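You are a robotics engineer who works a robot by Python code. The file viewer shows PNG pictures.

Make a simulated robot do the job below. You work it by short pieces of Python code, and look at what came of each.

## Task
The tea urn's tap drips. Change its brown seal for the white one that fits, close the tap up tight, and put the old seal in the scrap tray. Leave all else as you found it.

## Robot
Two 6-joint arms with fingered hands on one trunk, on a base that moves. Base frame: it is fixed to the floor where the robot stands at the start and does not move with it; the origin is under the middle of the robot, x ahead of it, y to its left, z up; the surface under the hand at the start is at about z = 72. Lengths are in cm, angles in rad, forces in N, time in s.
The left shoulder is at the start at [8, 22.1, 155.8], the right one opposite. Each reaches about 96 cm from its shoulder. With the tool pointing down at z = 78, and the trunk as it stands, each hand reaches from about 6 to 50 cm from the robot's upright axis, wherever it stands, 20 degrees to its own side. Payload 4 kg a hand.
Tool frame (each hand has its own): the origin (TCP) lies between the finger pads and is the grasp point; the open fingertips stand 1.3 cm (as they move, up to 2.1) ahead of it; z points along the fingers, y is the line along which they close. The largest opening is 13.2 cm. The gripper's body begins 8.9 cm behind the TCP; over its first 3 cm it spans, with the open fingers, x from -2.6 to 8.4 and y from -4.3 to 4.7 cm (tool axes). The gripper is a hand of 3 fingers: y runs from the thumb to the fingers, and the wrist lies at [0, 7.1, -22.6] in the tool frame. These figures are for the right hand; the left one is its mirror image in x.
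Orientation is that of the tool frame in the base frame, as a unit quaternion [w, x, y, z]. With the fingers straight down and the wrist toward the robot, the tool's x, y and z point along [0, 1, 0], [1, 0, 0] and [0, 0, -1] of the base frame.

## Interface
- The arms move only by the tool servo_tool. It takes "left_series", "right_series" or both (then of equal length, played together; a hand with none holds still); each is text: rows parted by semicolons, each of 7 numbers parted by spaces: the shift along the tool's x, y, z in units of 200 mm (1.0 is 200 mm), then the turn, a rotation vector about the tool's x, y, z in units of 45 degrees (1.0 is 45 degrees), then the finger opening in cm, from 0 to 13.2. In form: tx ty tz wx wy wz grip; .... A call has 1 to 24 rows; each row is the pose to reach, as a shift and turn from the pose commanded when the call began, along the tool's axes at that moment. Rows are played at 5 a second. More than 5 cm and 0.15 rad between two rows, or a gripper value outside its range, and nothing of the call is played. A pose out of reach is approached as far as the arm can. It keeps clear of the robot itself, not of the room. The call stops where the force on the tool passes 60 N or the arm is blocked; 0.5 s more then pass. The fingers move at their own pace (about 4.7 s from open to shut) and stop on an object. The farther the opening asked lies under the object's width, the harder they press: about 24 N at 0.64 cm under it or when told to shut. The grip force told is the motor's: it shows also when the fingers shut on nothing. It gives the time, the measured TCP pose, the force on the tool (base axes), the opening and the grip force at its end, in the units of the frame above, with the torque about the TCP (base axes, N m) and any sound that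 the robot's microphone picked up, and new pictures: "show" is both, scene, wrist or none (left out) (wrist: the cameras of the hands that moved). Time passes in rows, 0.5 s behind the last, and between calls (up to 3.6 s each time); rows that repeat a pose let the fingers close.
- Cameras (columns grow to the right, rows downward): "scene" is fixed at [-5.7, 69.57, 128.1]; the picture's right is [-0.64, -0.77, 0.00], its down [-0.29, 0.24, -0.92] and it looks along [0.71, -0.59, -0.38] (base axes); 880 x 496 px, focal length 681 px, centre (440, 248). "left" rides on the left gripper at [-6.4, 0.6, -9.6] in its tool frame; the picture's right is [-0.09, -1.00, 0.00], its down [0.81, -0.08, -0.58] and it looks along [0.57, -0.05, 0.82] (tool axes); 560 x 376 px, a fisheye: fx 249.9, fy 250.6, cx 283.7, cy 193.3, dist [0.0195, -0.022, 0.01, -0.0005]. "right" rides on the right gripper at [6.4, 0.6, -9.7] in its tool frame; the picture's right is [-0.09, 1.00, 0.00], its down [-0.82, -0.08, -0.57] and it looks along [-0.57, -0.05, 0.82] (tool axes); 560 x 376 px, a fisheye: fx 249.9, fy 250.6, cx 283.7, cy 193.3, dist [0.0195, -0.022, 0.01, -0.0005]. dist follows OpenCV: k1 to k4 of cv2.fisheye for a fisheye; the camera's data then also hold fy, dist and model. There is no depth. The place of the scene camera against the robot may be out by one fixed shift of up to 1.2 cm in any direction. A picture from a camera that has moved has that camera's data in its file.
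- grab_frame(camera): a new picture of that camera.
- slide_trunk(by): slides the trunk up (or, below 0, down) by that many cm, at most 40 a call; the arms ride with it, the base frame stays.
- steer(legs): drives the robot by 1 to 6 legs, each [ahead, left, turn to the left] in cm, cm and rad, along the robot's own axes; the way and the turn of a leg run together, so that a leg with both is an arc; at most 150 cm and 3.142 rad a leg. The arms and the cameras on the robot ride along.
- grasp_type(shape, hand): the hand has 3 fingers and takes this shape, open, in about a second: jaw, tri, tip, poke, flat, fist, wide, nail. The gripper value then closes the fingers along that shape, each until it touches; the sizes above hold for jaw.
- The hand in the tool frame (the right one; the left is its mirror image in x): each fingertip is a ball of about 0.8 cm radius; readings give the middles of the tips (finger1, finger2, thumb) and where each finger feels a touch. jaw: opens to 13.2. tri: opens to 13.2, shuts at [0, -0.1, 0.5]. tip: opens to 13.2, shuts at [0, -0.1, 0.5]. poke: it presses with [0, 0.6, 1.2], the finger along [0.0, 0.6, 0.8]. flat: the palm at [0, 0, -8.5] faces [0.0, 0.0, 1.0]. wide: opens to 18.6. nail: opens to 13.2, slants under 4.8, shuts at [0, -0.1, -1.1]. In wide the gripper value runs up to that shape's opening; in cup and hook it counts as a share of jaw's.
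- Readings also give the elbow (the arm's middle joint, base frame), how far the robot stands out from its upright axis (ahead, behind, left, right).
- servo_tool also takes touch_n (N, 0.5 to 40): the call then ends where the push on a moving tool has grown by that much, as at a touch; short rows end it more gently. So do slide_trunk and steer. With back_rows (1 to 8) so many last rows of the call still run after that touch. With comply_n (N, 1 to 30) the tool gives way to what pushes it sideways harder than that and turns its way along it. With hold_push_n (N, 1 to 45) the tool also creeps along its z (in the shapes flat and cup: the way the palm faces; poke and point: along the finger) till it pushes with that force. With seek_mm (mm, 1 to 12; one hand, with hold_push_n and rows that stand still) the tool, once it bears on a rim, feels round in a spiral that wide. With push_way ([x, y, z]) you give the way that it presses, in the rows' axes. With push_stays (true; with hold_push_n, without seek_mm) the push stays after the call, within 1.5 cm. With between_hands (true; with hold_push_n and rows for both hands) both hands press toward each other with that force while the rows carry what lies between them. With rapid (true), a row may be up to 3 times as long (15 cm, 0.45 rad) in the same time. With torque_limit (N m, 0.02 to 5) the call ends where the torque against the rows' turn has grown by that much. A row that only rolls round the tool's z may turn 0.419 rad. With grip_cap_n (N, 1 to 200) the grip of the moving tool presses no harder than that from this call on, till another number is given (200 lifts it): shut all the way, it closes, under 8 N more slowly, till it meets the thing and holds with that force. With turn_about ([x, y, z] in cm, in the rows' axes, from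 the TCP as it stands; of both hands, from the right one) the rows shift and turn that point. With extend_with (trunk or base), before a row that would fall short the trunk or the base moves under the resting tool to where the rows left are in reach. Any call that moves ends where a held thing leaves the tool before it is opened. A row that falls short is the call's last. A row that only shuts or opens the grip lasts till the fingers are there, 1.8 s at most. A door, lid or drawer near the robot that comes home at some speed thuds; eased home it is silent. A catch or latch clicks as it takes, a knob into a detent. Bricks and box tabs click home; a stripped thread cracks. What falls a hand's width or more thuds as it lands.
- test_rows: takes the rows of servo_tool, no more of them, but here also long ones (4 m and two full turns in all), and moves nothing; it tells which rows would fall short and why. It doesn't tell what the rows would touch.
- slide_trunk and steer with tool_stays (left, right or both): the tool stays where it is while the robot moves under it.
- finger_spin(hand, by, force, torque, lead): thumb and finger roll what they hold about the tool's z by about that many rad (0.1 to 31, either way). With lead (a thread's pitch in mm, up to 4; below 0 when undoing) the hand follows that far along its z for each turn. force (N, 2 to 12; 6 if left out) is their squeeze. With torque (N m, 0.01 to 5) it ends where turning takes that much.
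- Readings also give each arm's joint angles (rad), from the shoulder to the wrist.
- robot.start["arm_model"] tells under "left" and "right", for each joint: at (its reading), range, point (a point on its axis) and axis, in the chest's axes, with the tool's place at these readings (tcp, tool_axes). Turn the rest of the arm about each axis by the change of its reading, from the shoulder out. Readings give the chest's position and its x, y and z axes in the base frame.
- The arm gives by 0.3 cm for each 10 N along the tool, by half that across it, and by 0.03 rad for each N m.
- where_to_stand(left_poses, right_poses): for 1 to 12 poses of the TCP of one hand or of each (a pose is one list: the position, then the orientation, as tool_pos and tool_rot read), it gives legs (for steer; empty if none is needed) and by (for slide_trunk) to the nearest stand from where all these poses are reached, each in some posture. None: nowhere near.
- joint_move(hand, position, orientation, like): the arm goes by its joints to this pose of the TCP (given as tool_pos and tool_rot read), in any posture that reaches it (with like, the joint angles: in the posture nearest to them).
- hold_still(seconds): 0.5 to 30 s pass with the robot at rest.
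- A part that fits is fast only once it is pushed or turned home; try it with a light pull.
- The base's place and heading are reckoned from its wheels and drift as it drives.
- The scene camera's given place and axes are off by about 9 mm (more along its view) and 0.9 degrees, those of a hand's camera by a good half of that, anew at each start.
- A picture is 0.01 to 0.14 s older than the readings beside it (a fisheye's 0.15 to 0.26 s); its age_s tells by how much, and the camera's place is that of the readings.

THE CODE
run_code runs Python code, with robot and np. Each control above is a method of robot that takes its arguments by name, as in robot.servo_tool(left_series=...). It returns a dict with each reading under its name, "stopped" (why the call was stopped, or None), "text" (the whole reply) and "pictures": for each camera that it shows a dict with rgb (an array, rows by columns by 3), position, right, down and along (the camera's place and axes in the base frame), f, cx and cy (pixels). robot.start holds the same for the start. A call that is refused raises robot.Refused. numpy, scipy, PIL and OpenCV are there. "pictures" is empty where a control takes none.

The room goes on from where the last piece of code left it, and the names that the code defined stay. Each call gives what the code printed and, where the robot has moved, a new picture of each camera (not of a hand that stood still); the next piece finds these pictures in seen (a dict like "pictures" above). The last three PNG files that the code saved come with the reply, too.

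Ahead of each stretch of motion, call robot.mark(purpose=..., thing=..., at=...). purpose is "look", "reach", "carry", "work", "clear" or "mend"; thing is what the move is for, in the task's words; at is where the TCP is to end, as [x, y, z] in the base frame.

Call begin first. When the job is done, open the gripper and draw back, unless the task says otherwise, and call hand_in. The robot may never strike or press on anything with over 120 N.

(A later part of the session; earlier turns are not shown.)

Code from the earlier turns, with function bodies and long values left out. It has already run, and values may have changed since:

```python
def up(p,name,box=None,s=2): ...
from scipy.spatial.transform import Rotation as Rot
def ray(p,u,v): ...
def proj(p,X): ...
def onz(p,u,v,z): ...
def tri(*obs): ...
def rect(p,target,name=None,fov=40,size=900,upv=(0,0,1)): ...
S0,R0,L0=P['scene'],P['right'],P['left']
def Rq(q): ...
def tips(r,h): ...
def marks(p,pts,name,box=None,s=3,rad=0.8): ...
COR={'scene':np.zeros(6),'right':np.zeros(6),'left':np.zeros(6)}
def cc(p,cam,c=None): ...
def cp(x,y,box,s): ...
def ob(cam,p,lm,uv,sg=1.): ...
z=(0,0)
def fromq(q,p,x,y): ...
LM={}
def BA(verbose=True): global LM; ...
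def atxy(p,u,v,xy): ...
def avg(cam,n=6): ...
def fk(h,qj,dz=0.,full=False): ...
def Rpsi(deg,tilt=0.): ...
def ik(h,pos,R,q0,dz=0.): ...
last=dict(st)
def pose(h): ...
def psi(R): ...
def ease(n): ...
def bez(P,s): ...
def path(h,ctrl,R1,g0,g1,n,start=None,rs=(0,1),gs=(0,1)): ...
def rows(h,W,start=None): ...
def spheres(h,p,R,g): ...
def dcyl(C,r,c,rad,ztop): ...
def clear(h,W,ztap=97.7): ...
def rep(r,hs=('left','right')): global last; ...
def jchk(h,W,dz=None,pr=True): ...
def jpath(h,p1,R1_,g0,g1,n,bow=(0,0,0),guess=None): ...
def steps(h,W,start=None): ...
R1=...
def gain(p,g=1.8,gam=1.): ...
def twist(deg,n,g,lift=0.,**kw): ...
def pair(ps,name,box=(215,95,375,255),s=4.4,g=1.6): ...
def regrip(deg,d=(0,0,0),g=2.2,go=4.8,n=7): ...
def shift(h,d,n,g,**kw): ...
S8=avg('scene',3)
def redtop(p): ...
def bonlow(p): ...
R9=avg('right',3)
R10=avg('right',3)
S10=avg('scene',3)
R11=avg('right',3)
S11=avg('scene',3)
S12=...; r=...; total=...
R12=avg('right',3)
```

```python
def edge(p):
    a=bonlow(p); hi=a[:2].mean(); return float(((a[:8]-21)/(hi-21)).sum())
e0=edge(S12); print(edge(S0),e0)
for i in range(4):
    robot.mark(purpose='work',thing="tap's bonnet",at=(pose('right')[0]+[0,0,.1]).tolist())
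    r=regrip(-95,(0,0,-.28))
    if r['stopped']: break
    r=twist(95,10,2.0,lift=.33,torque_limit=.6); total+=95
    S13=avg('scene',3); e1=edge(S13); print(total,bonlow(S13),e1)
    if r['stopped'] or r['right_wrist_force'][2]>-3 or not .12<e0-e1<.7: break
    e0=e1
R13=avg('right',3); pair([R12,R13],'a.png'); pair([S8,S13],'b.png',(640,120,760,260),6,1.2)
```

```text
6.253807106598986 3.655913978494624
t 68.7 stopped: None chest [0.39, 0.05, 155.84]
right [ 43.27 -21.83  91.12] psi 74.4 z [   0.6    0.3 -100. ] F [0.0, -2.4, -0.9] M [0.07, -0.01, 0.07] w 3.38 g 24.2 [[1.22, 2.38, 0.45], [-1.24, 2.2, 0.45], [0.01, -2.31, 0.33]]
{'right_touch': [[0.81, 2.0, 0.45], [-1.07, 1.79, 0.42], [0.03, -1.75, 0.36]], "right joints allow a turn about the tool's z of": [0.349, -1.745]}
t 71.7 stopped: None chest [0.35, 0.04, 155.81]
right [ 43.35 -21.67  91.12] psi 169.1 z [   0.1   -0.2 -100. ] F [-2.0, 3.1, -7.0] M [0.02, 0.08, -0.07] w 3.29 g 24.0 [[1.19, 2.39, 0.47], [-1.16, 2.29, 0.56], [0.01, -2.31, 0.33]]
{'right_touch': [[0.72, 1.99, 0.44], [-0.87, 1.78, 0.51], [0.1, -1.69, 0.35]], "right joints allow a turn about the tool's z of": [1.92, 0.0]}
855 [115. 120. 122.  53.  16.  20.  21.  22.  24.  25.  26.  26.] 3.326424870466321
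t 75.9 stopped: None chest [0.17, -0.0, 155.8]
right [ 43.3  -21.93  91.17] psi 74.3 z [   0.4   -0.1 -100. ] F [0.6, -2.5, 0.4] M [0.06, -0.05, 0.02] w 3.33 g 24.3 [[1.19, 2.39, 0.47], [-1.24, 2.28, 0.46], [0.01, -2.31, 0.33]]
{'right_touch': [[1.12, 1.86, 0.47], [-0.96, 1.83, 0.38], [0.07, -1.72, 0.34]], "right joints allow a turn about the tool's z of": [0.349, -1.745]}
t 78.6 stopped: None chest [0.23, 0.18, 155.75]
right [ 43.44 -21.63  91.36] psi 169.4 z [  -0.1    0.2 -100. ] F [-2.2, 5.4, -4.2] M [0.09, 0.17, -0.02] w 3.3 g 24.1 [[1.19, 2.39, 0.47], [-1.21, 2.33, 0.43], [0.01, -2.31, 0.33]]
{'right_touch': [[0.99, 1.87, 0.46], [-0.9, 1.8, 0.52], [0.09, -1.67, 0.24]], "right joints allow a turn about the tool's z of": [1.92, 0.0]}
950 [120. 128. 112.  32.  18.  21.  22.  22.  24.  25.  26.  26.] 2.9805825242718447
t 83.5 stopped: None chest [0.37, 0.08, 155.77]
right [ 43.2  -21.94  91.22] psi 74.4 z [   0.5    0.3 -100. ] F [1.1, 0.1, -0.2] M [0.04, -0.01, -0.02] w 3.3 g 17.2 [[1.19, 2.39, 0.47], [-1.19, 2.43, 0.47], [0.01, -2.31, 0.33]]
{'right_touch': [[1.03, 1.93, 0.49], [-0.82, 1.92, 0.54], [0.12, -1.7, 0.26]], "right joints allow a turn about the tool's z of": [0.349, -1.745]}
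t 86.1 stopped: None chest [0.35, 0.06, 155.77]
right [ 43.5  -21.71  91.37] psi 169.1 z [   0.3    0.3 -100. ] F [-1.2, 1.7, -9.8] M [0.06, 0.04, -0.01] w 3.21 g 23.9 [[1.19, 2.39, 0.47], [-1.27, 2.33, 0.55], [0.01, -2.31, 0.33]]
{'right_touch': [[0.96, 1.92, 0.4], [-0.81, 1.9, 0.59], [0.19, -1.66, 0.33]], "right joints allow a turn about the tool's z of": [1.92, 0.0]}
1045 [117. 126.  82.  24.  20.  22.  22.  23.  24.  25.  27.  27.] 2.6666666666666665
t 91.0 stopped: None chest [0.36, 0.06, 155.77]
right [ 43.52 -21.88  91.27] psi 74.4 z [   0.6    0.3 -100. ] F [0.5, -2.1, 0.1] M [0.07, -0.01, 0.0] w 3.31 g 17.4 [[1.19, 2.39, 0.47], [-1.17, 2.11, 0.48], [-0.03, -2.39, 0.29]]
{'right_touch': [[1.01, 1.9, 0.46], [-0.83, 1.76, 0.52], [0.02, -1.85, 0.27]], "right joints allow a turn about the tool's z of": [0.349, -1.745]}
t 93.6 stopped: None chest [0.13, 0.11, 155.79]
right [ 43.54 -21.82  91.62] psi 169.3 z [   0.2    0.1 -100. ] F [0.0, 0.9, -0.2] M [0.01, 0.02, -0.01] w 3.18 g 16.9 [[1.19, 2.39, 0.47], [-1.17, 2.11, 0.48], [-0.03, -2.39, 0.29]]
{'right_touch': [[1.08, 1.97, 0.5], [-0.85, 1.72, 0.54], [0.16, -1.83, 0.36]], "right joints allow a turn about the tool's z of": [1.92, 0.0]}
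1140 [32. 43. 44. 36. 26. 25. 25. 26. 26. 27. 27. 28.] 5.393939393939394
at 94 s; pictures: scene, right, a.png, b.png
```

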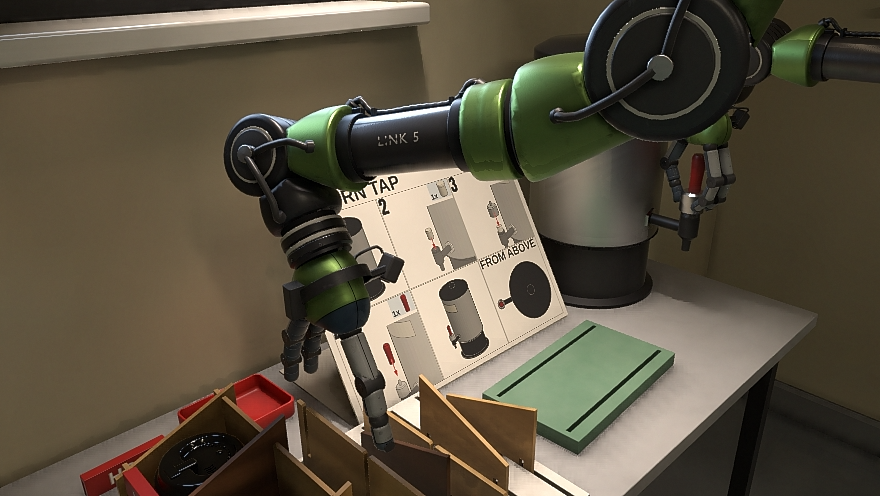

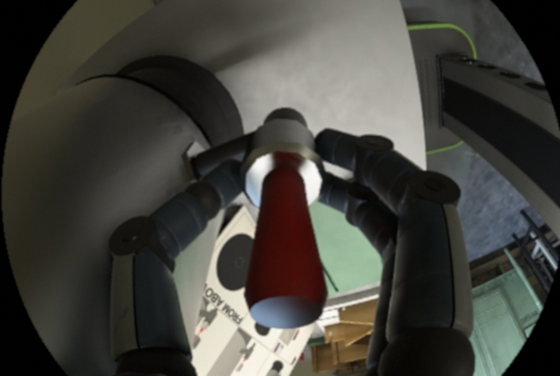

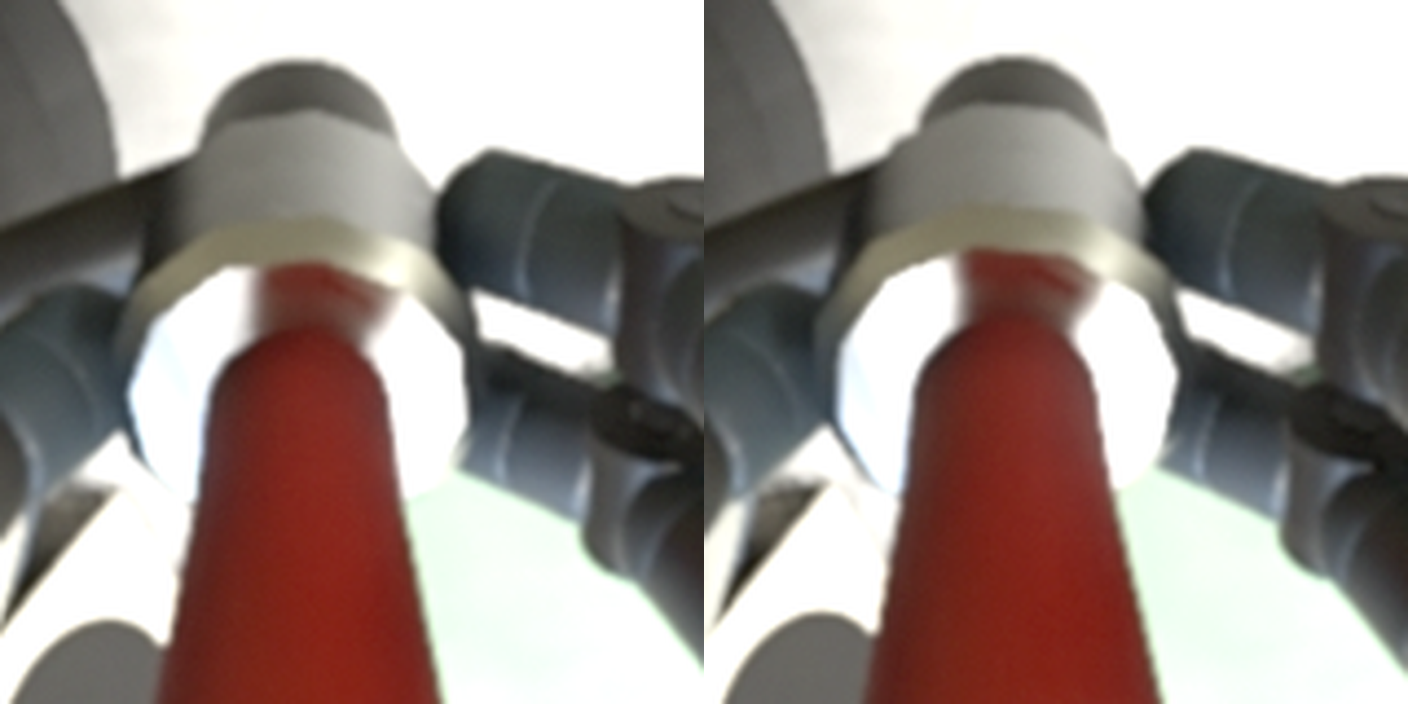

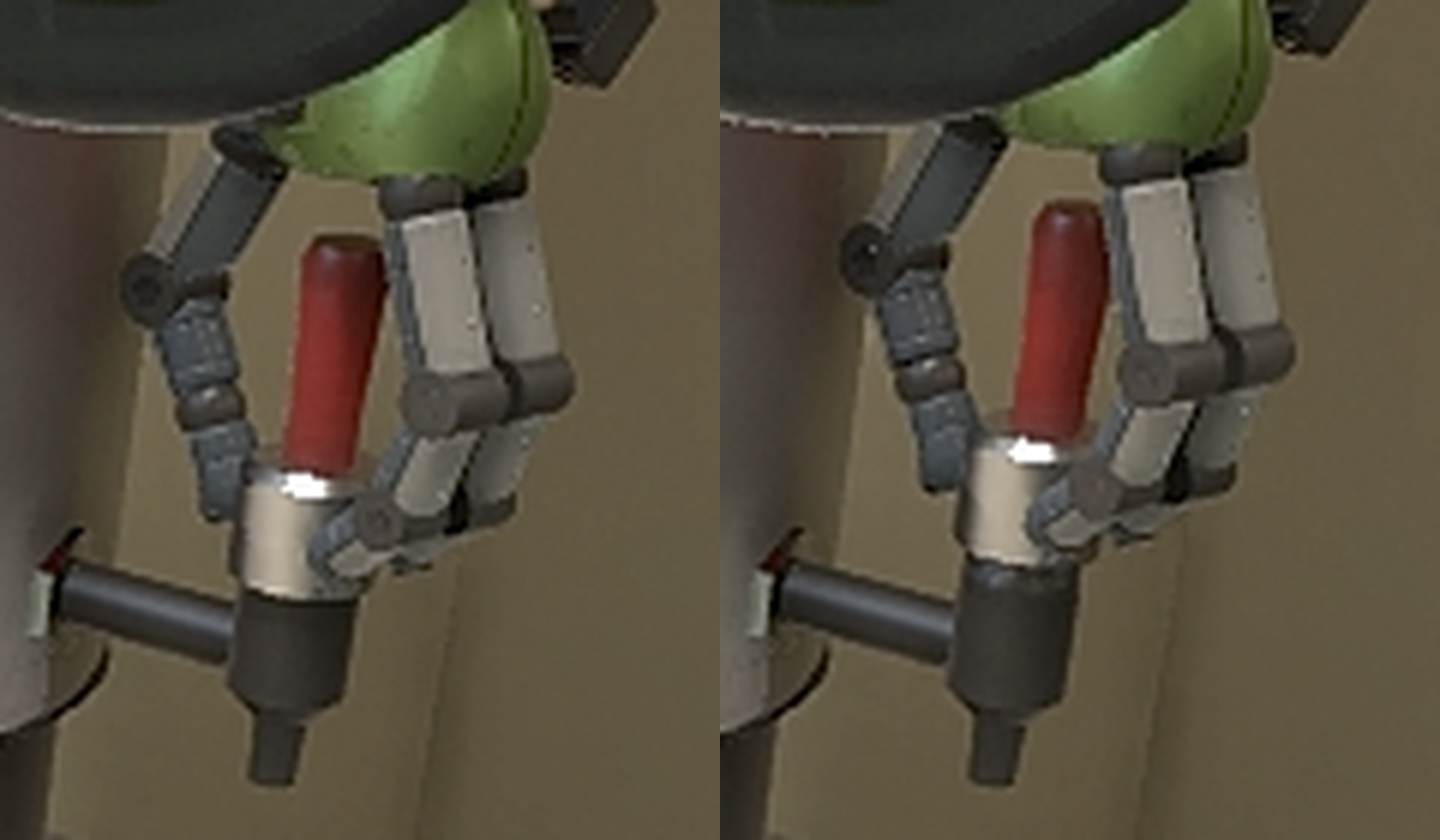

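```python
OFFPOSE=pose('right'); ROFF=R13; SOFF=S13
robot.mark(purpose='carry',thing="tap's bonnet",at=(pose('right')[0]+[0,0,3.2]).tolist())
r=shift('right',(0,0.05,3.2),8,2.0,touch_n=6)
R14=avg('right',3); pair([R13,R14],'a.png'); S14=avg('scene',3); pair([S13,S14],'b.png',(640,120,760,260),6,1.2)
UPPOSE=pose('right')
```

```text
t 95.7 stopped: None chest [0.13, 0.11, 155.79]
right [ 43.45 -21.52  94.83] psi 169.3 z [   0.2    0.1 -100. ] F [-0.3, 0.2, -1.2] M [0.0, 0.01, -0.01] w 3.18 g 17.5 [[1.19, 2.39, 0.47], [-1.17, 2.11, 0.48], [-0.03, -2.39, 0.29]]
{'right_touch': [[0.93, 1.89, 0.5], [-0.81, 1.7, 0.55], [0.26, -1.73, 0.28]], "right joints allow a turn about the tool's z of": [1.745, 0.0]}
at 96 s; pictures: scene, right, a.png, b.png
```

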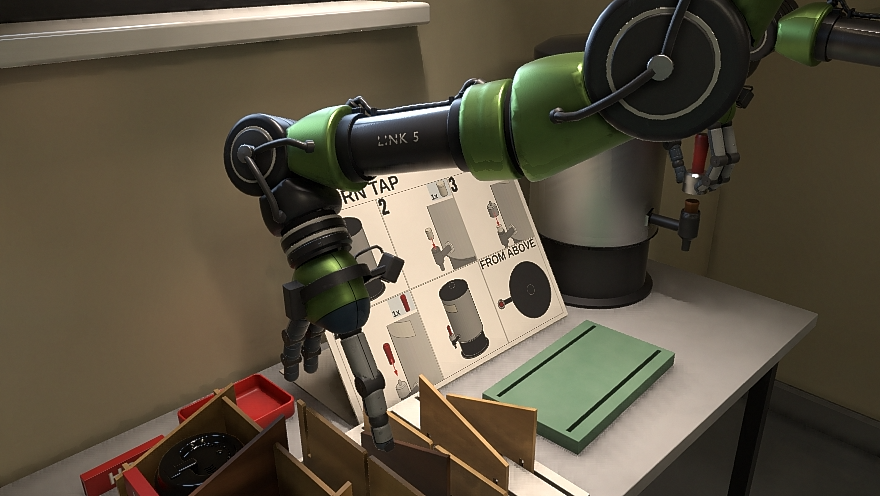

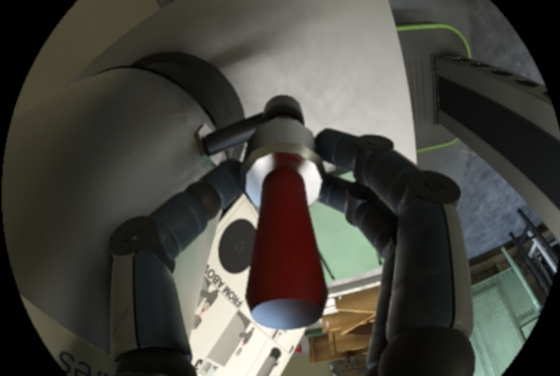

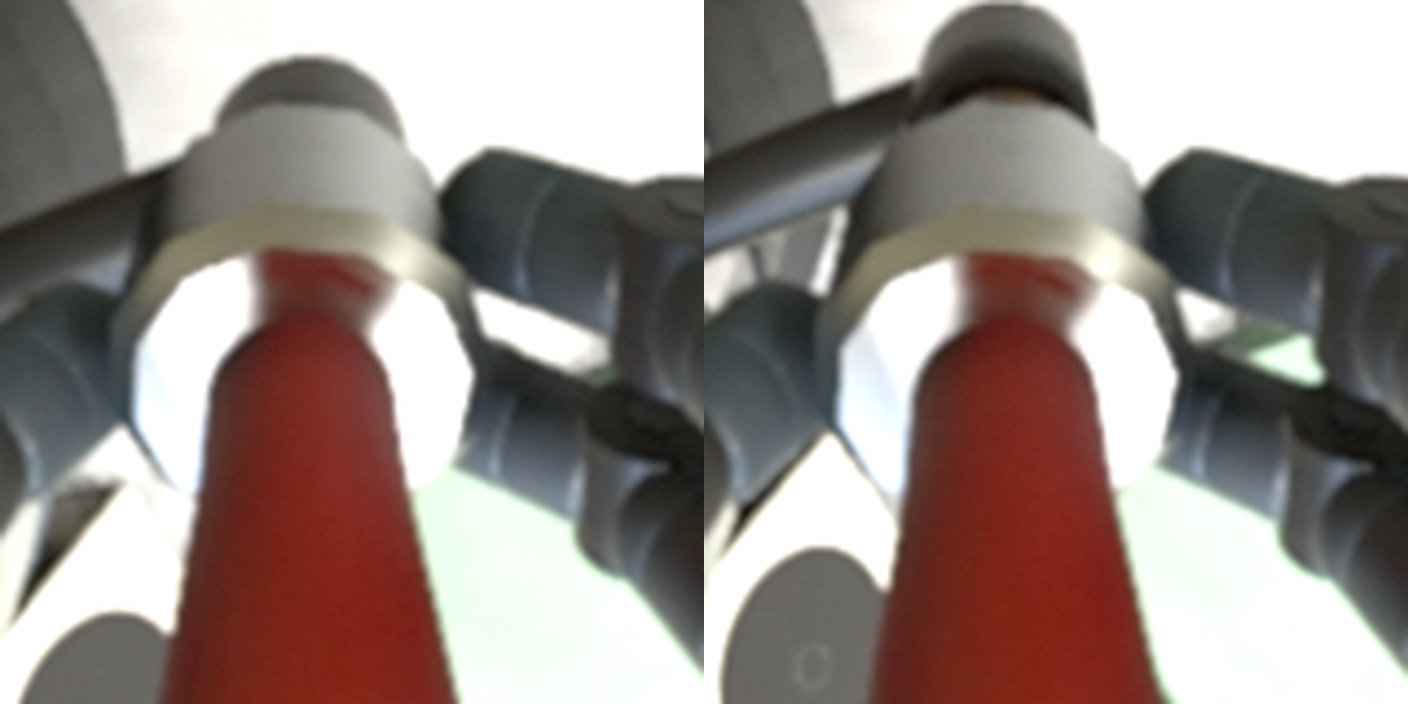

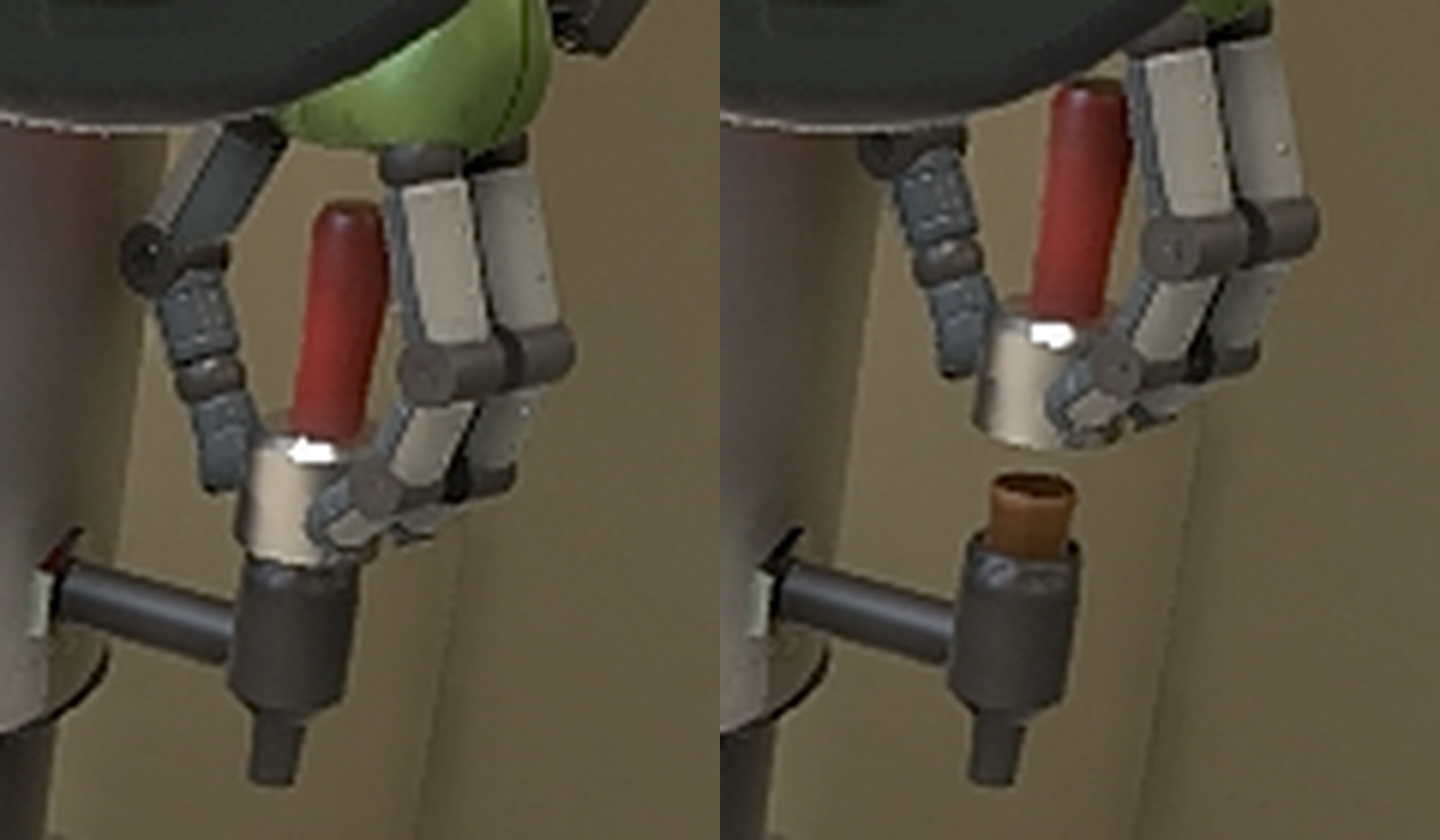

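```python
S=cc(S14,'scene'); bx=(640,120)
TAP=np.array([43.22,-21.76])
for n,(x,y) in dict(sl=(991,486),sr=(1076,490),sl2=(988,540),sr2=(1066,543),bl=(968,545),br=(1081,549),bonb=(1020,432)).items(): print(n,atxy(S,*cp(x-720,y,bx,6),TAP))
def ony(p,u,v,y0,x0=40):  # plane along the table's x direction
    o,d=ray(p,u,v); n=np.array([-np.sin(.072),np.cos(.072),0]); return o+d*((np.array([x0,y0,0])-o)@n)/(d@n)
print('boards',ony(S,420,374,30.3),ony(S,507,465,30.3),ony(S,536,409,25.9),ony(S,447,394,25.9))
park=np.array([33,-39.5,95.])
print(proj(cc(R14,'right'),np.r_[TAP,90.5]-(park-pose('right')[0])))
lpre=np.r_[TAP+[-.3,.6],95.]
WL=jpath('left',lpre,Rpsi(-150),13.2,4.2,24,bow=(-3,0,9))
clear('left',WL,91); jchk('left',WL); print(steps('left',WL))
print([round(float((spheres('left',*w)[0][:,2]-spheres('left',*w)[1]).min()),1) for w in WL])
WR=path('right',[(38,-25,95.5),park],pose('right')[1],2,2,12); WR+=[WR[-1]]*12; jchk('right',WR)
print(robot.test_rows(left_series=rows('left',WL),right_series=rows('right',WR))['text'])
```

```text
sl [ 44.12 -21.25  91.2 ]
sr [ 42.34 -22.24  91.35]
sl2 [ 44.01 -21.31  89.74]
sr2 [ 42.37 -22.22  89.91]
bl [ 44.41 -21.08  89.55]
br [ 42.04 -22.39  89.8 ]
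bonb [ 43.68 -21.5   92.72]
boards [44.23 30.61 82.37] [30.93 29.65 77.56] [31.23 25.27 82.39] [44.62 26.23 77.34]
[240.18 303.59]
[41.43 42.72 87.69] -3 13.0 urn 46.8 (8) tap 54.9 (8)
[42.31 41.7  88.61] -6 12.8 urn 45.7 (8) tap 54.0 (8)
[43.37 40.36 89.7 ] -10 12.6 urn 44.4 (8) tap 53.0 (8)
[44.56 38.68 90.91] -15 12.2 urn 42.8 (8) tap 51.7 (8)
[45.83 36.66 92.18] -21 11.9 urn 40.5 (11) tap 50.2 (8)
[47.12 34.28 93.46] -28 11.5 urn 37.6 (11) tap 48.5 (8)
[48.39 31.55 94.71] -34 11.1 urn 34.5 (11) tap 46.7 (8)
[49.56 28.49 95.88] -42 10.6 urn 31.1 (11) tap 44.5 (0)
[50.59 25.13 96.94] -50 10.2 urn 27.6 (11) tap 41.2 (0)
[51.43 21.52 97.84] -58 9.7 urn 24.0 (11) tap 37.7 (0)
[52.03 17.7  98.58] -66 9.2 urn 20.4 (11) tap 34.2 (0)
[52.37 13.75 99.12] -74 8.7 urn 16.9 (11) tap 30.6 (0)
[52.43  9.73 99.47] -83 8.2 urn 13.6 (11) tap 27.0 (0)
[52.21  5.73 99.61] -91 7.7 urn 10.7 (4) tap 23.5 (0)
[51.73  1.81 99.57] -99 7.2 urn 7.4 (4) tap 20.1 (0)
[51.01 -1.96 99.34] -107 6.8 urn 4.8 (4) tap 16.9 (0)
[50.1  -5.51 98.97] -114 6.3 urn 2.3 (9) tap 13.8 (1)
[49.04 -8.8  98.47] -121 5.9 urn -0.1 (9) tap 10.7 (1)
[ 47.9  -11.78  97.88] -128 5.5 urn -1.1 (9) tap 8.0 (1)
[ 46.72 -14.42  97.23] -134 5.2 urn -0.8 (9) tap 5.8 (1)
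[ 45.57 -16.69  96.58] -139 4.8 urn 0.3 (6) tap 4.3 (1)
[ 44.52 -18.58  95.97] -144 4.6 urn 1.1 (6) tap 3.5 (1)
[ 43.62 -20.07  95.43] -147 4.4 urn 1.8 (5) tap 3.0 (1)
[ 42.92 -21.16  95.  ] -150 4.2 urn 2.3 (5) tap 2.9 (1)
[-1.02  0.5   0.    0.97 -0.7  -1.48 -1.53] ['0.0/0.01', '0.0/-0.0', '0.0/-0.02', '0.0/-0.03', '0.0/-0.05', '0.0/-0.06', '0.0/-0.06', '0.0/-0.06', '0.0/-0.06', '0.0/-0.04', '0.0/-0.03', '0.0/-0.0', '0.0/0.03', '0.0/0.07', '0.0/0.11', '0.0/0.16', '0.0/0.21', '0.0/0.26', '0.0/0.31', '0.0/0.37', '0.0/0.42', '0.0/0.46', '0.0/0.5', '0.0/0.53']
(np.float64(4.03), 0.146)
[86.2, 87.0, 88.0, 89.2, 90.4, 91.6, 92.8, 93.9, 94.9, 95.8, 96.6, 97.1, 97.5, 97.7, 97.7, 97.5, 97.2, 96.8, 96.2, 95.6, 95.0, 94.4, 93.9, 93.5]
[ 0.73 -0.37  0.    2.    0.4  -1.04 -3.78] ['0.0/0.15', '0.0/0.13', '0.0/0.1', '0.0/0.04', '0.0/-0.04', '0.0/-0.14', '0.0/-0.26', '0.0/-0.4', '0.0/-0.53', '0.0/-0.64', '0.0/-0.73', '0.0/-0.78', '0.0/-0.78', '0.0/-0.78', '0.0/-0.78', '0.0/-0.78', '0.0/-0.78', '0.0/-0.78', '0.0/-0.78', '0.0/-0.78', '0.0/-0.78', '0.0/-0.78', '0.0/-0.78', '0.0/-0.78']
left hand would fall short: row 3, 4, 5, 6, 7, 8, 9, 10, 11, 12, 13, 23, 24 (row 3: joint 5 at its end (1 is at the shoulder); short by 2.2 cm and 0.07 rad; no clear posture reaches the last pose from here; it does with the base -10.0 cm ahead and 0.0 to the left and the trunk moved by -15.0; with extend_with the robot looks for a place from which the rows are in reach)
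right hand would fall short: row 5, 6, 7, 8, 9, 10, 11, 12, 13, 14, 15, 16, 17, 18, 19, 20, 21, 22, 23, 24 (row 5: joint 6 at its end (1 is at the shoulder); short by 0.6 cm and 0.0 rad; another posture of the arm reaches the last pose; with extend_with the robot looks for a place from which the rows are in reach)
left fingertips at the last pose, as now bent (base frame): [[35.7, -23.9, 94.7], [36.9, -26.0, 94.7], [49.2, -17.5, 94.8]]
right fingertips at the last pose, as now bent (base frame): [[30.4, -40.3, 94.5], [31.0, -38.0, 94.5], [35.3, -40.0, 94.7]]
at 96 s; pictures: scene
```

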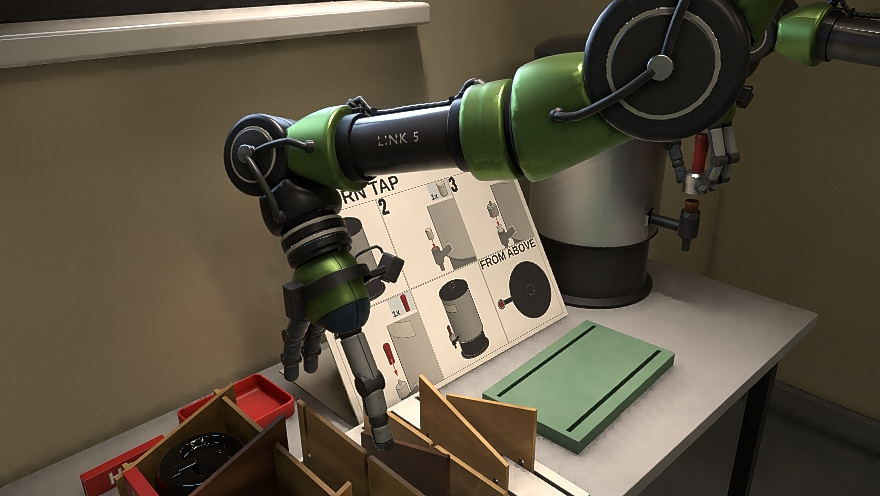

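```python
print('room corner',onz(cc(R1,'right'),277/2.5,240/2.5,0))
park=np.array([39,-46,95.])
WR=path('right',[(39,-27,95.5),park],Rpsi(124),2,2,12); WR+=[WR[-1]]*12; jchk('right',WR[:12]); clear('right',WR[:12],91.3)
def lean(W,amp,pk=.3):
    n=len(W);o=[]
    for i,(p,R,g) in enumerate(W):
        s=(i+1)/n; a=np.sin(np.pi*s**(np.log(.5)/np.log(pk)))**2
        o.append((p,Rot.from_rotvec(np.array(amp)*a).as_matrix()@R,g))
    return o
lpre=np.r_[TAP+[-.4,.5],95.]
WL=path('left',[(44,36,93),(36,-8,97),lpre],Rpsi(-150),13.2,4.2,24)
WL=lean(WL,(0,-.4,0),.35)
jchk('left',WL); clear('left',WL,91.3); print(steps('left',WL))
print([round(float((spheres('left',*w)[0][:,2]-spheres('left',*w)[1]).min()),1) for w in WL])
print(robot.test_rows(left_series=rows('left',WL),right_series=rows('right',WR))['text'])
```

```text
room corner [  84.77 -116.14    0.  ]
[ 0.59 -0.15  0.    1.81 -0.29 -1.02 -2.68] ['0.0/0.19', '0.0/0.24', '0.0/0.28', '0.0/0.32', '0.0/0.34', '0.0/0.35', '0.0/0.35', '0.0/0.35', '0.0/0.33', '0.0/0.33', '0.0/0.32', '0.0/0.32']
[ 43.08 -22.    94.88] 167 2.0 urn 2.4 (5) tap 2.2 (2)
[ 42.55 -22.84  94.96] 164 2.0 urn 3.1 (5) tap 2.3 (2)
[ 41.93 -24.08  95.04] 161 2.0 urn 4.0 (6) tap 2.6 (1)
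[ 41.27 -25.75  95.12] 156 2.0 urn 5.0 (6) tap 3.3 (1)
[ 40.65 -27.86  95.17] 152 2.0 urn 6.3 (6) tap 4.6 (1)
[ 40.11 -30.38  95.21] 147 2.0 urn 7.4 (9) tap 6.4 (1)
[ 39.68 -33.23  95.21] 142 2.0 urn 8.6 (9) tap 8.8 (1)
[ 39.36 -36.26  95.19] 137 2.0 urn 10.2 (9) tap 11.5 (1)
[ 39.16 -39.3   95.15] 133 2.0 urn 12.0 (9) tap 14.3 (1)
[ 39.05 -42.11  95.09] 129 2.0 urn 13.9 (9) tap 16.6 (4)
[ 39.01 -44.43  95.04] 126 2.0 urn 15.6 (9) tap 18.6 (4)
[ 39. -46.  95.] 124 2.0 urn 16.8 (9) tap 19.9 (4)
[-1.02  0.5   0.    0.97 -0.7  -1.48 -1.53] ['0.0/0.05', '0.0/0.1', '0.0/0.15', '0.0/0.21', '0.0/0.26', '0.0/0.31', '0.0/0.34', '0.0/0.34', '0.0/0.33', '0.0/0.28', '0.0/0.23', '0.0/0.17', '0.0/0.12', '0.0/0.09', '0.0/0.09', '0.0/0.11', '0.0/0.14', '0.0/0.19', '0.0/0.25', '0.0/0.32', '0.0/0.38', '0.0/0.44', '0.0/0.49', '0.0/0.53']
[40.92 43.01 87.3 ] -3 13.0 urn 47.4 (8) tap 55.1 (8)
[41.11 42.32 87.73] -6 12.8 urn 47.1 (8) tap 54.5 (8)
[41.29 41.3  88.24] -11 12.6 urn 46.6 (8) tap 53.7 (8)
[41.44 39.9  88.83] -17 12.2 urn 45.7 (8) tap 52.5 (8)
[41.54 38.06 89.47] -23 11.9 urn 44.0 (11) tap 51.0 (8)
[41.57 35.75 90.15] -30 11.5 urn 41.6 (11) tap 49.2 (8)
[41.52 32.97 90.85] -37 11.1 urn 38.7 (11) tap 47.0 (8)
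[41.39 29.72 91.55] -45 10.6 urn 35.6 (11) tap 44.2 (3)
[41.2  26.04 92.22] -53 10.2 urn 32.2 (11) tap 40.4 (3)
[40.97 22.02 92.87] -60 9.7 urn 28.7 (11) tap 36.3 (0)
[40.7  17.73 93.46] -68 9.2 urn 25.3 (11) tap 32.0 (0)
[40.45 13.27 94.  ] -76 8.7 urn 22.0 (11) tap 27.8 (0)
[40.22  8.76 94.46] -84 8.2 urn 19.2 (11) tap 23.8 (0)
[40.06  4.32 94.84] -91 7.7 urn 16.3 (4) tap 19.7 (1)
[39.98  0.04 95.13] -99 7.2 urn 13.9 (4) tap 15.7 (1)
[40.   -3.98 95.34] -107 6.8 urn 11.2 (9) tap 12.2 (1)
[40.13 -7.64 95.47] -114 6.3 urn 8.8 (9) tap 9.2 (1)
[ 40.36 -10.9   95.52] -121 5.9 urn 7.0 (9) tap 6.8 (1)
[ 40.7  -13.71  95.5 ] -128 5.5 urn 5.9 (9) tap 5.0 (1)
[ 41.11 -16.06  95.44] -134 5.2 urn 5.2 (9) tap 3.8 (1)
[ 41.57 -17.96  95.34] -139 4.8 urn 4.4 (6) tap 3.2 (1)
[ 42.04 -19.43  95.22] -144 4.6 urn 3.7 (6) tap 2.9 (1)
[ 42.47 -20.52  95.1 ] -147 4.4 urn 2.9 (5) tap 2.8 (1)
[ 42.82 -21.26  95.  ] -150 4.2 urn 2.4 (5) tap 2.7 (2)
(np.float64(4.54), 0.148)
[85.4, 85.3, 85.4, 85.6, 86.0, 86.7, 87.4, 88.4, 89.3, 90.3, 91.2, 92.1, 92.8, 93.0, 93.2, 93.4, 93.6, 93.7, 93.8, 93.8, 93.8, 93.7, 93.6, 93.5]
every row is in reach
left fingertips at the last pose, as now bent (base frame): [[35.6, -24.0, 94.7], [36.8, -26.1, 94.7], [49.1, -17.6, 94.8]]
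right fingertips at the last pose, as now bent (base frame): [[36.6, -44.8, 94.5], [38.7, -43.6, 94.5], [40.3, -48.1, 94.7]]
at 96 s; pictures: scene
```

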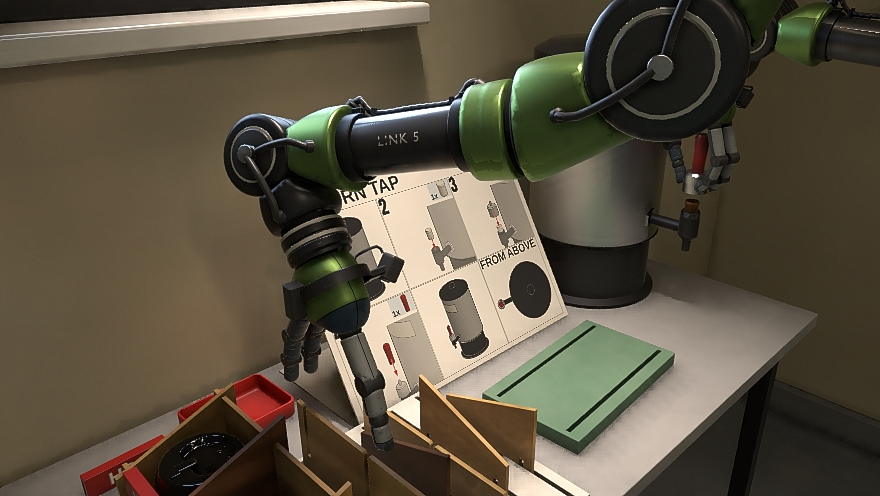

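```python
WL=lean(path('left',[(44,38,100),(36,-8,96),lpre],Rpsi(-150),13.2,4.2,24),(0,-.38,0),.38)
jchk('left',WL); print(steps('left',WL),steps('right',WR))
print([round(float((spheres('left',*w)[0][:,2]-spheres('left',*w)[1]).min()),1) for w in WL])
t=robot.test_rows(left_series=rows('left',WL),right_series=rows('right',WR))['text']; print(t)
if 'fall short' not in t:
    robot.mark(purpose='reach',thing='brown seal',at=lpre.tolist())
    r=robot.servo_tool(left_series=rows('left',WL),right_series=rows('right',WR)); rep(r)
    L1=avg('left',4); R15=avg('right',3); S15=avg('scene',3)
    up(gain(L1,1.3,.8),'a.png',None,2.5); ql=rect(gain(cc(L1,'left'),1.5,.7),np.r_[TAP,90],'b.png',fov=25,size=900)
```

```text
[-1.02  0.5   0.    0.97 -0.7  -1.48 -1.53] ['0.0/0.03', '0.0/0.05', '0.0/0.09', '0.0/0.12', '0.0/0.17', '0.0/0.21', '0.0/0.24', '0.0/0.25', '0.0/0.25', '0.0/0.22', '0.0/0.18', '0.0/0.13', '0.0/0.09', '0.0/0.07', '0.0/0.07', '0.0/0.1', '0.0/0.14', '0.0/0.19', '0.0/0.25', '0.0/0.32', '0.0/0.38', '0.0/0.44', '0.0/0.49', '0.0/0.53']
(np.float64(4.61), 0.147) (np.float64(3.05), 0.087)
[85.9, 86.4, 86.9, 87.6, 88.5, 89.4, 90.4, 91.3, 92.3, 93.1, 93.8, 94.3, 94.7, 94.5, 94.3, 94.2, 94.0, 93.9, 93.8, 93.7, 93.7, 93.6, 93.5, 93.5]
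every row is in reach
left fingertips at the last pose, as now bent (base frame): [[35.6, -24.0, 94.7], [36.8, -26.1, 94.7], [49.1, -17.6, 94.8]]
right fingertips at the last pose, as now bent (base frame): [[36.6, -44.8, 94.5], [38.7, -43.6, 94.5], [40.3, -48.1, 94.7]]
t 101.8 stopped: None chest [0.27, -0.22, 155.73]
left [ 42.72 -21.18  95.21] psi -149.9 z [   0.2   -0.1 -100. ] F [-0.4, 0.3, -0.6] M [0.0, -0.01, -0.01] w 4.07 g 0.0 [[-1.22, 2.89, 0.53], [1.23, 2.91, 0.49], [0.06, -3.0, 0.51]]
right [ 39.16 -46.32  94.96] psi 124.0 z [   0.1   -0.4 -100. ] F [0.2, 0.1, 0.0] M [-0.03, 0.01, 0.02] w 3.2 g 16.8 [[1.19, 2.39, 0.47], [-1.23, 2.11, 0.56], [-0.03, -2.39, 0.29]]
{'right_touch': [[1.02, 1.92, 0.46], [-0.75, 1.65, 0.48], [0.21, -1.77, 0.28]], "left joints allow a turn about the tool's z of": [1.222, -1.047], "right joints allow a turn about the tool's z of": [1.571, -0.175]}
at 102 s; pictures: scene, right, left, a.png, b.png
```

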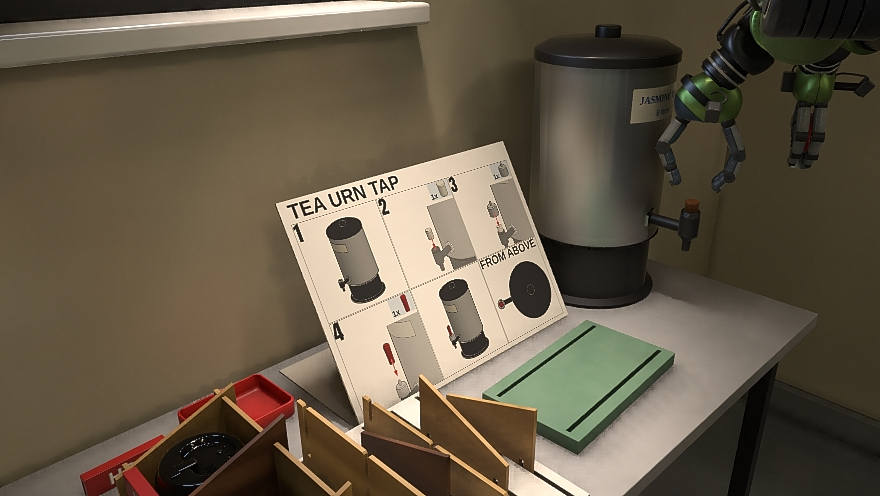

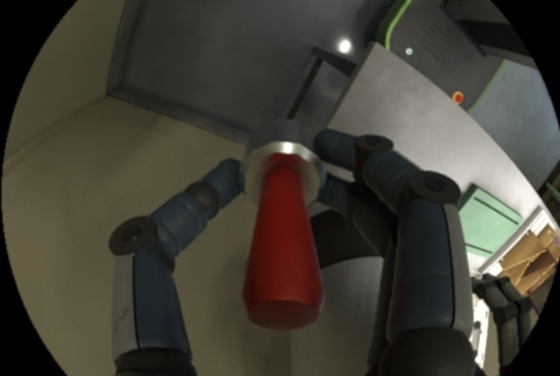

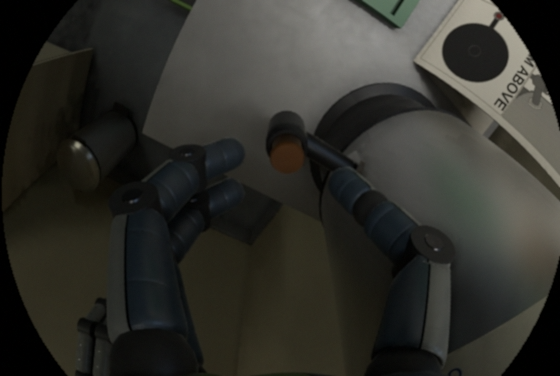

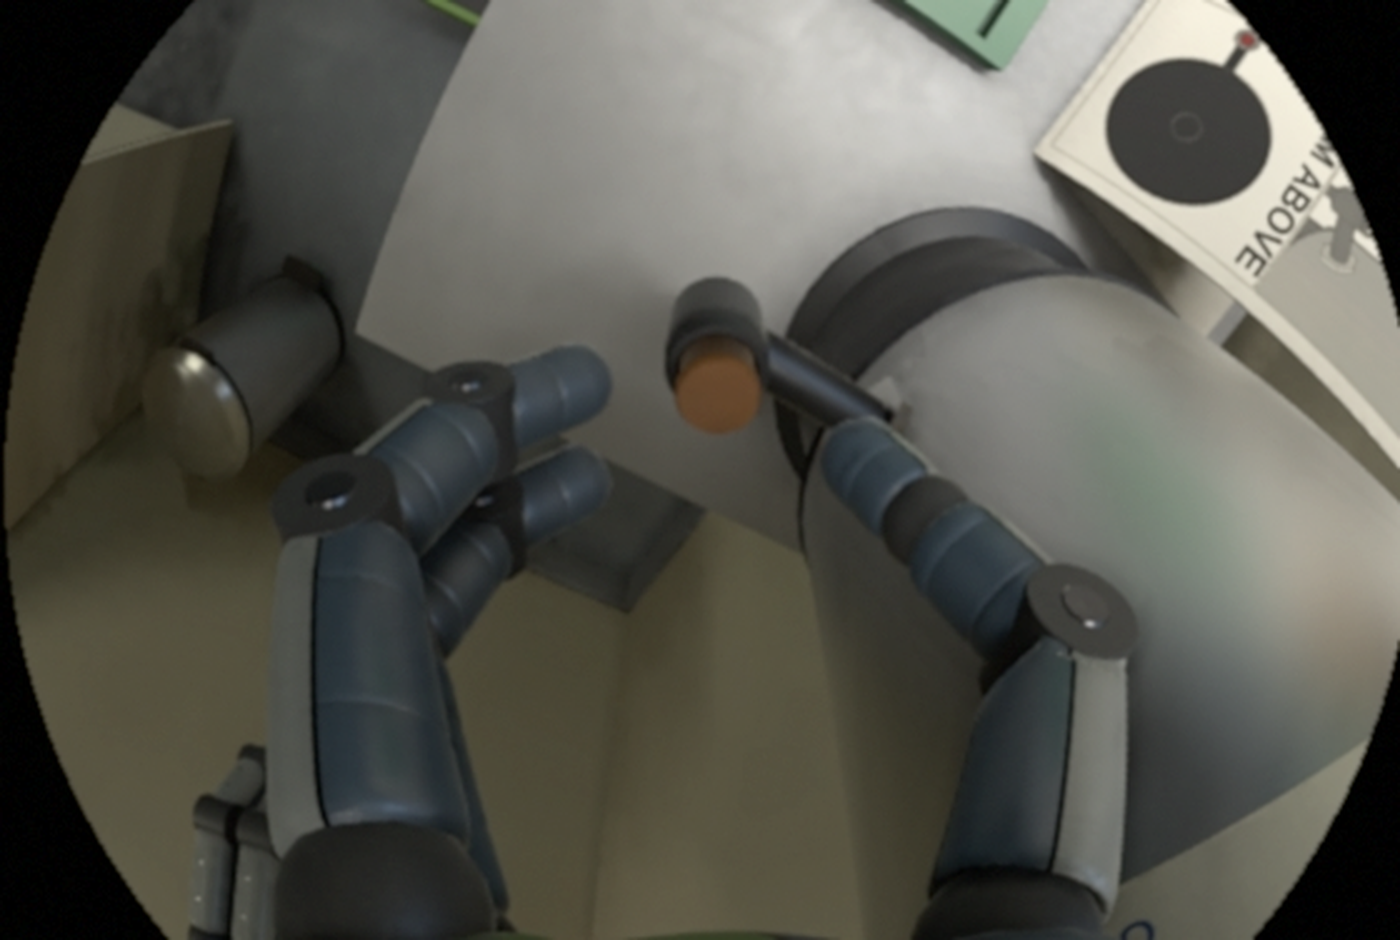

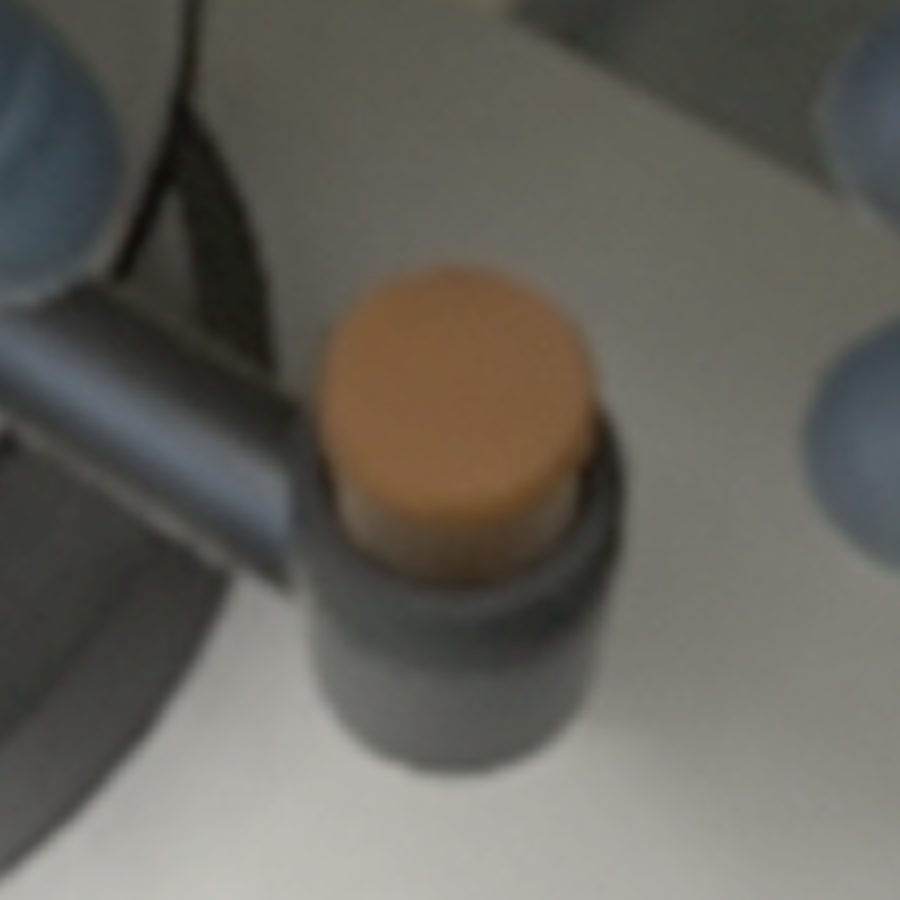

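```python
TL=tips(last,'left')
for n,xy in dict(tc=(355,331),g2=(1001,66),s2=(982,35),sheet=(1034,155)).items(): ob('left',L1,n,cp(*xy,z,2.5),1.5)
ob('left',L1,TL[0],cp(573,383,z,2.5),1.5);ob('left',L1,TL[1],cp(578,481,z,2.5),1.5);ob('left',L1,TL[2],cp(858,455,z,2.5),1.5)
uv=fromq(ql,cc(L1,'left'),457,383); edges=[fromq(ql,cc(L1,'left'),*a) for a in [(320,390),(596,390),(457,263),(457,503)]]
BA(False); print(COR['left'][:3],np.degrees(COR['left'][3:]),LM['btop'])
up(S15,'a.png',(650,150,750,260),10)
Lc=cc(L1,'left'); S=cc(S15,'scene')
for zz in (91.1,91.3,91.5):
    E=[onz(Lc,*e,zz) for e in edges]; print(onz(Lc,*uv,zz),np.linalg.norm(E[0]-E[1]),np.linalg.norm(E[2]-E[3]))
print((proj(S,TL)+.5-[650,150])*10, (proj(S,[[*TAP,91.3],[*TAP,89.5]])+.5-[650,150])*10)
Lc0=cc(L0,'left')
for a,b in [((218,385),(322,390)),((480,405),(628,415))]:
    A=onz(Lc0,*cp(*a,(150,230),8),76);B=onz(Lc0,*cp(*b,(150,230),8),76);print((A+B)/2,np.linalg.norm(A-B))
```

```text
[-0.1   0.1  -0.28] [-0.34 -0.21 -0.06] [ 43.17 -21.73  91.79]
[ 43.25 -21.86  91.1 ] 2.1722249183402287 2.1381362254958898
[ 43.19 -21.78  91.3 ] 2.141570526060525 2.107962892131364
[ 43.12 -21.69  91.5 ] 2.1109161337808096 2.077789558766837
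[[670.02 362.34]
 [671.13 310.12]
 [254.57 294.36]] [[423.1  512.48]
 [406.42 622.62]]
[54.01 69.24 76.  ] 2.2948798144997746
[48.22 68.73 76.  ] 2.8953934454338888
at 102 s; pictures: a.png
```

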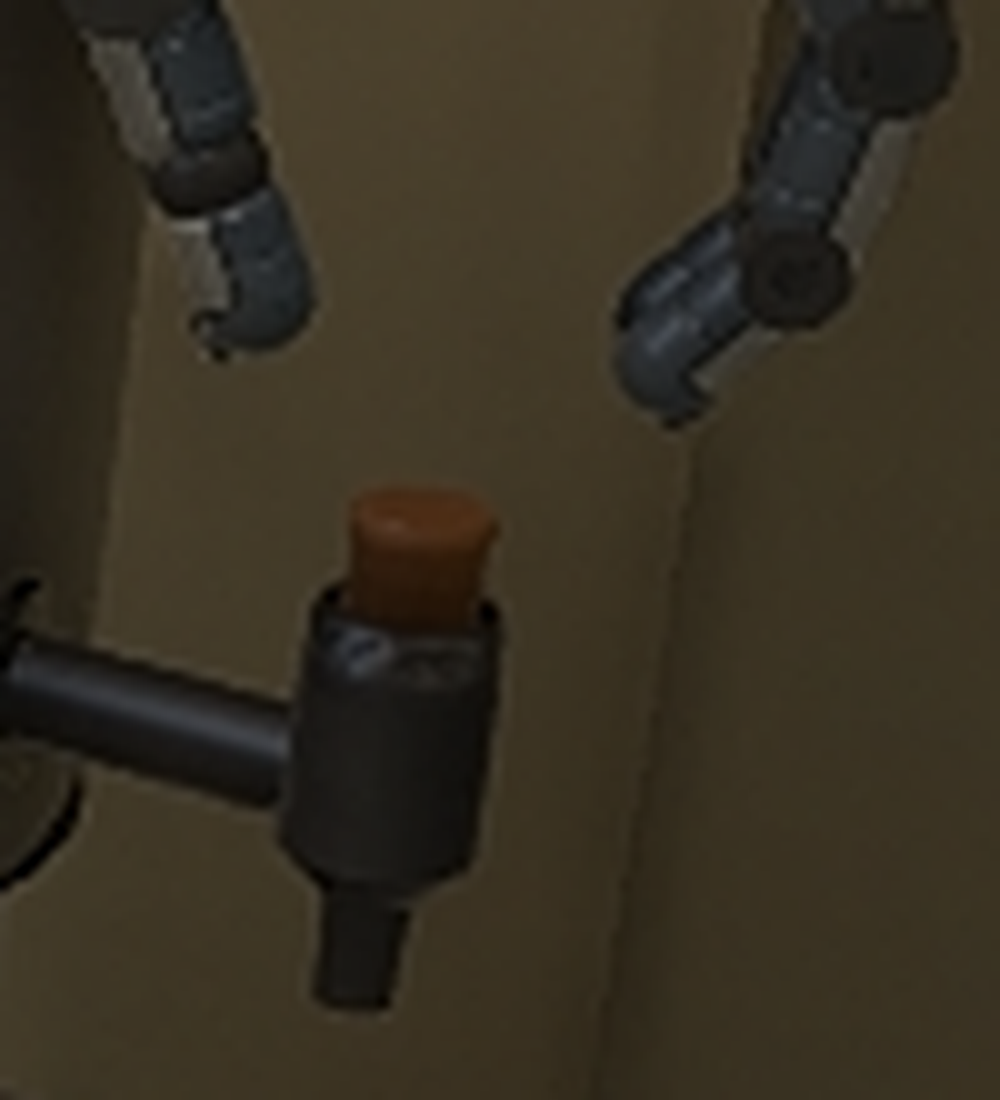

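```python
SEAL=np.array([43.19,-21.78,91.3])
p,R=pose('left'); tg=np.r_[SEAL[:2],91.15]-0.2*R[:,1]
W=path('left',[tg+[0,0,2],tg],Rpsi(-150),4.2,3.2,7)
robot.mark(purpose='reach',thing='brown seal',at=tg.tolist())
r=robot.servo_tool(left_series=rows('left',W),touch_n=5); rep(r,['left']); print(tg)
L2=avg('left',4); S16=avg('scene',3)
pair([L1,L2],'a.png',g=1.3); up(gain(S16,1.4,.8),'b.png',(650,150,750,260),8)
```

```text
t 104.1 stopped: None chest [0.28, -0.24, 155.73]
left [ 43.39 -21.9   91.18] psi -149.8 z [   0.   -0. -100.] F [0.0, -0.5, -0.3] M [-0.01, 0.06, 0.01] w 3.16 g 0.0 [[-1.2, 2.34, 0.54], [1.23, 2.38, 0.51], [0.03, -2.49, 0.47]]
{'right_touch': [[1.03, 1.89, 0.5], [-0.82, 1.67, 0.47], [0.23, -1.76, 0.32]], "left joints allow a turn about the tool's z of": [1.222, -0.349]}
[ 43.36 -21.68  91.15]
at 104 s; pictures: scene, left, a.png, b.png
```

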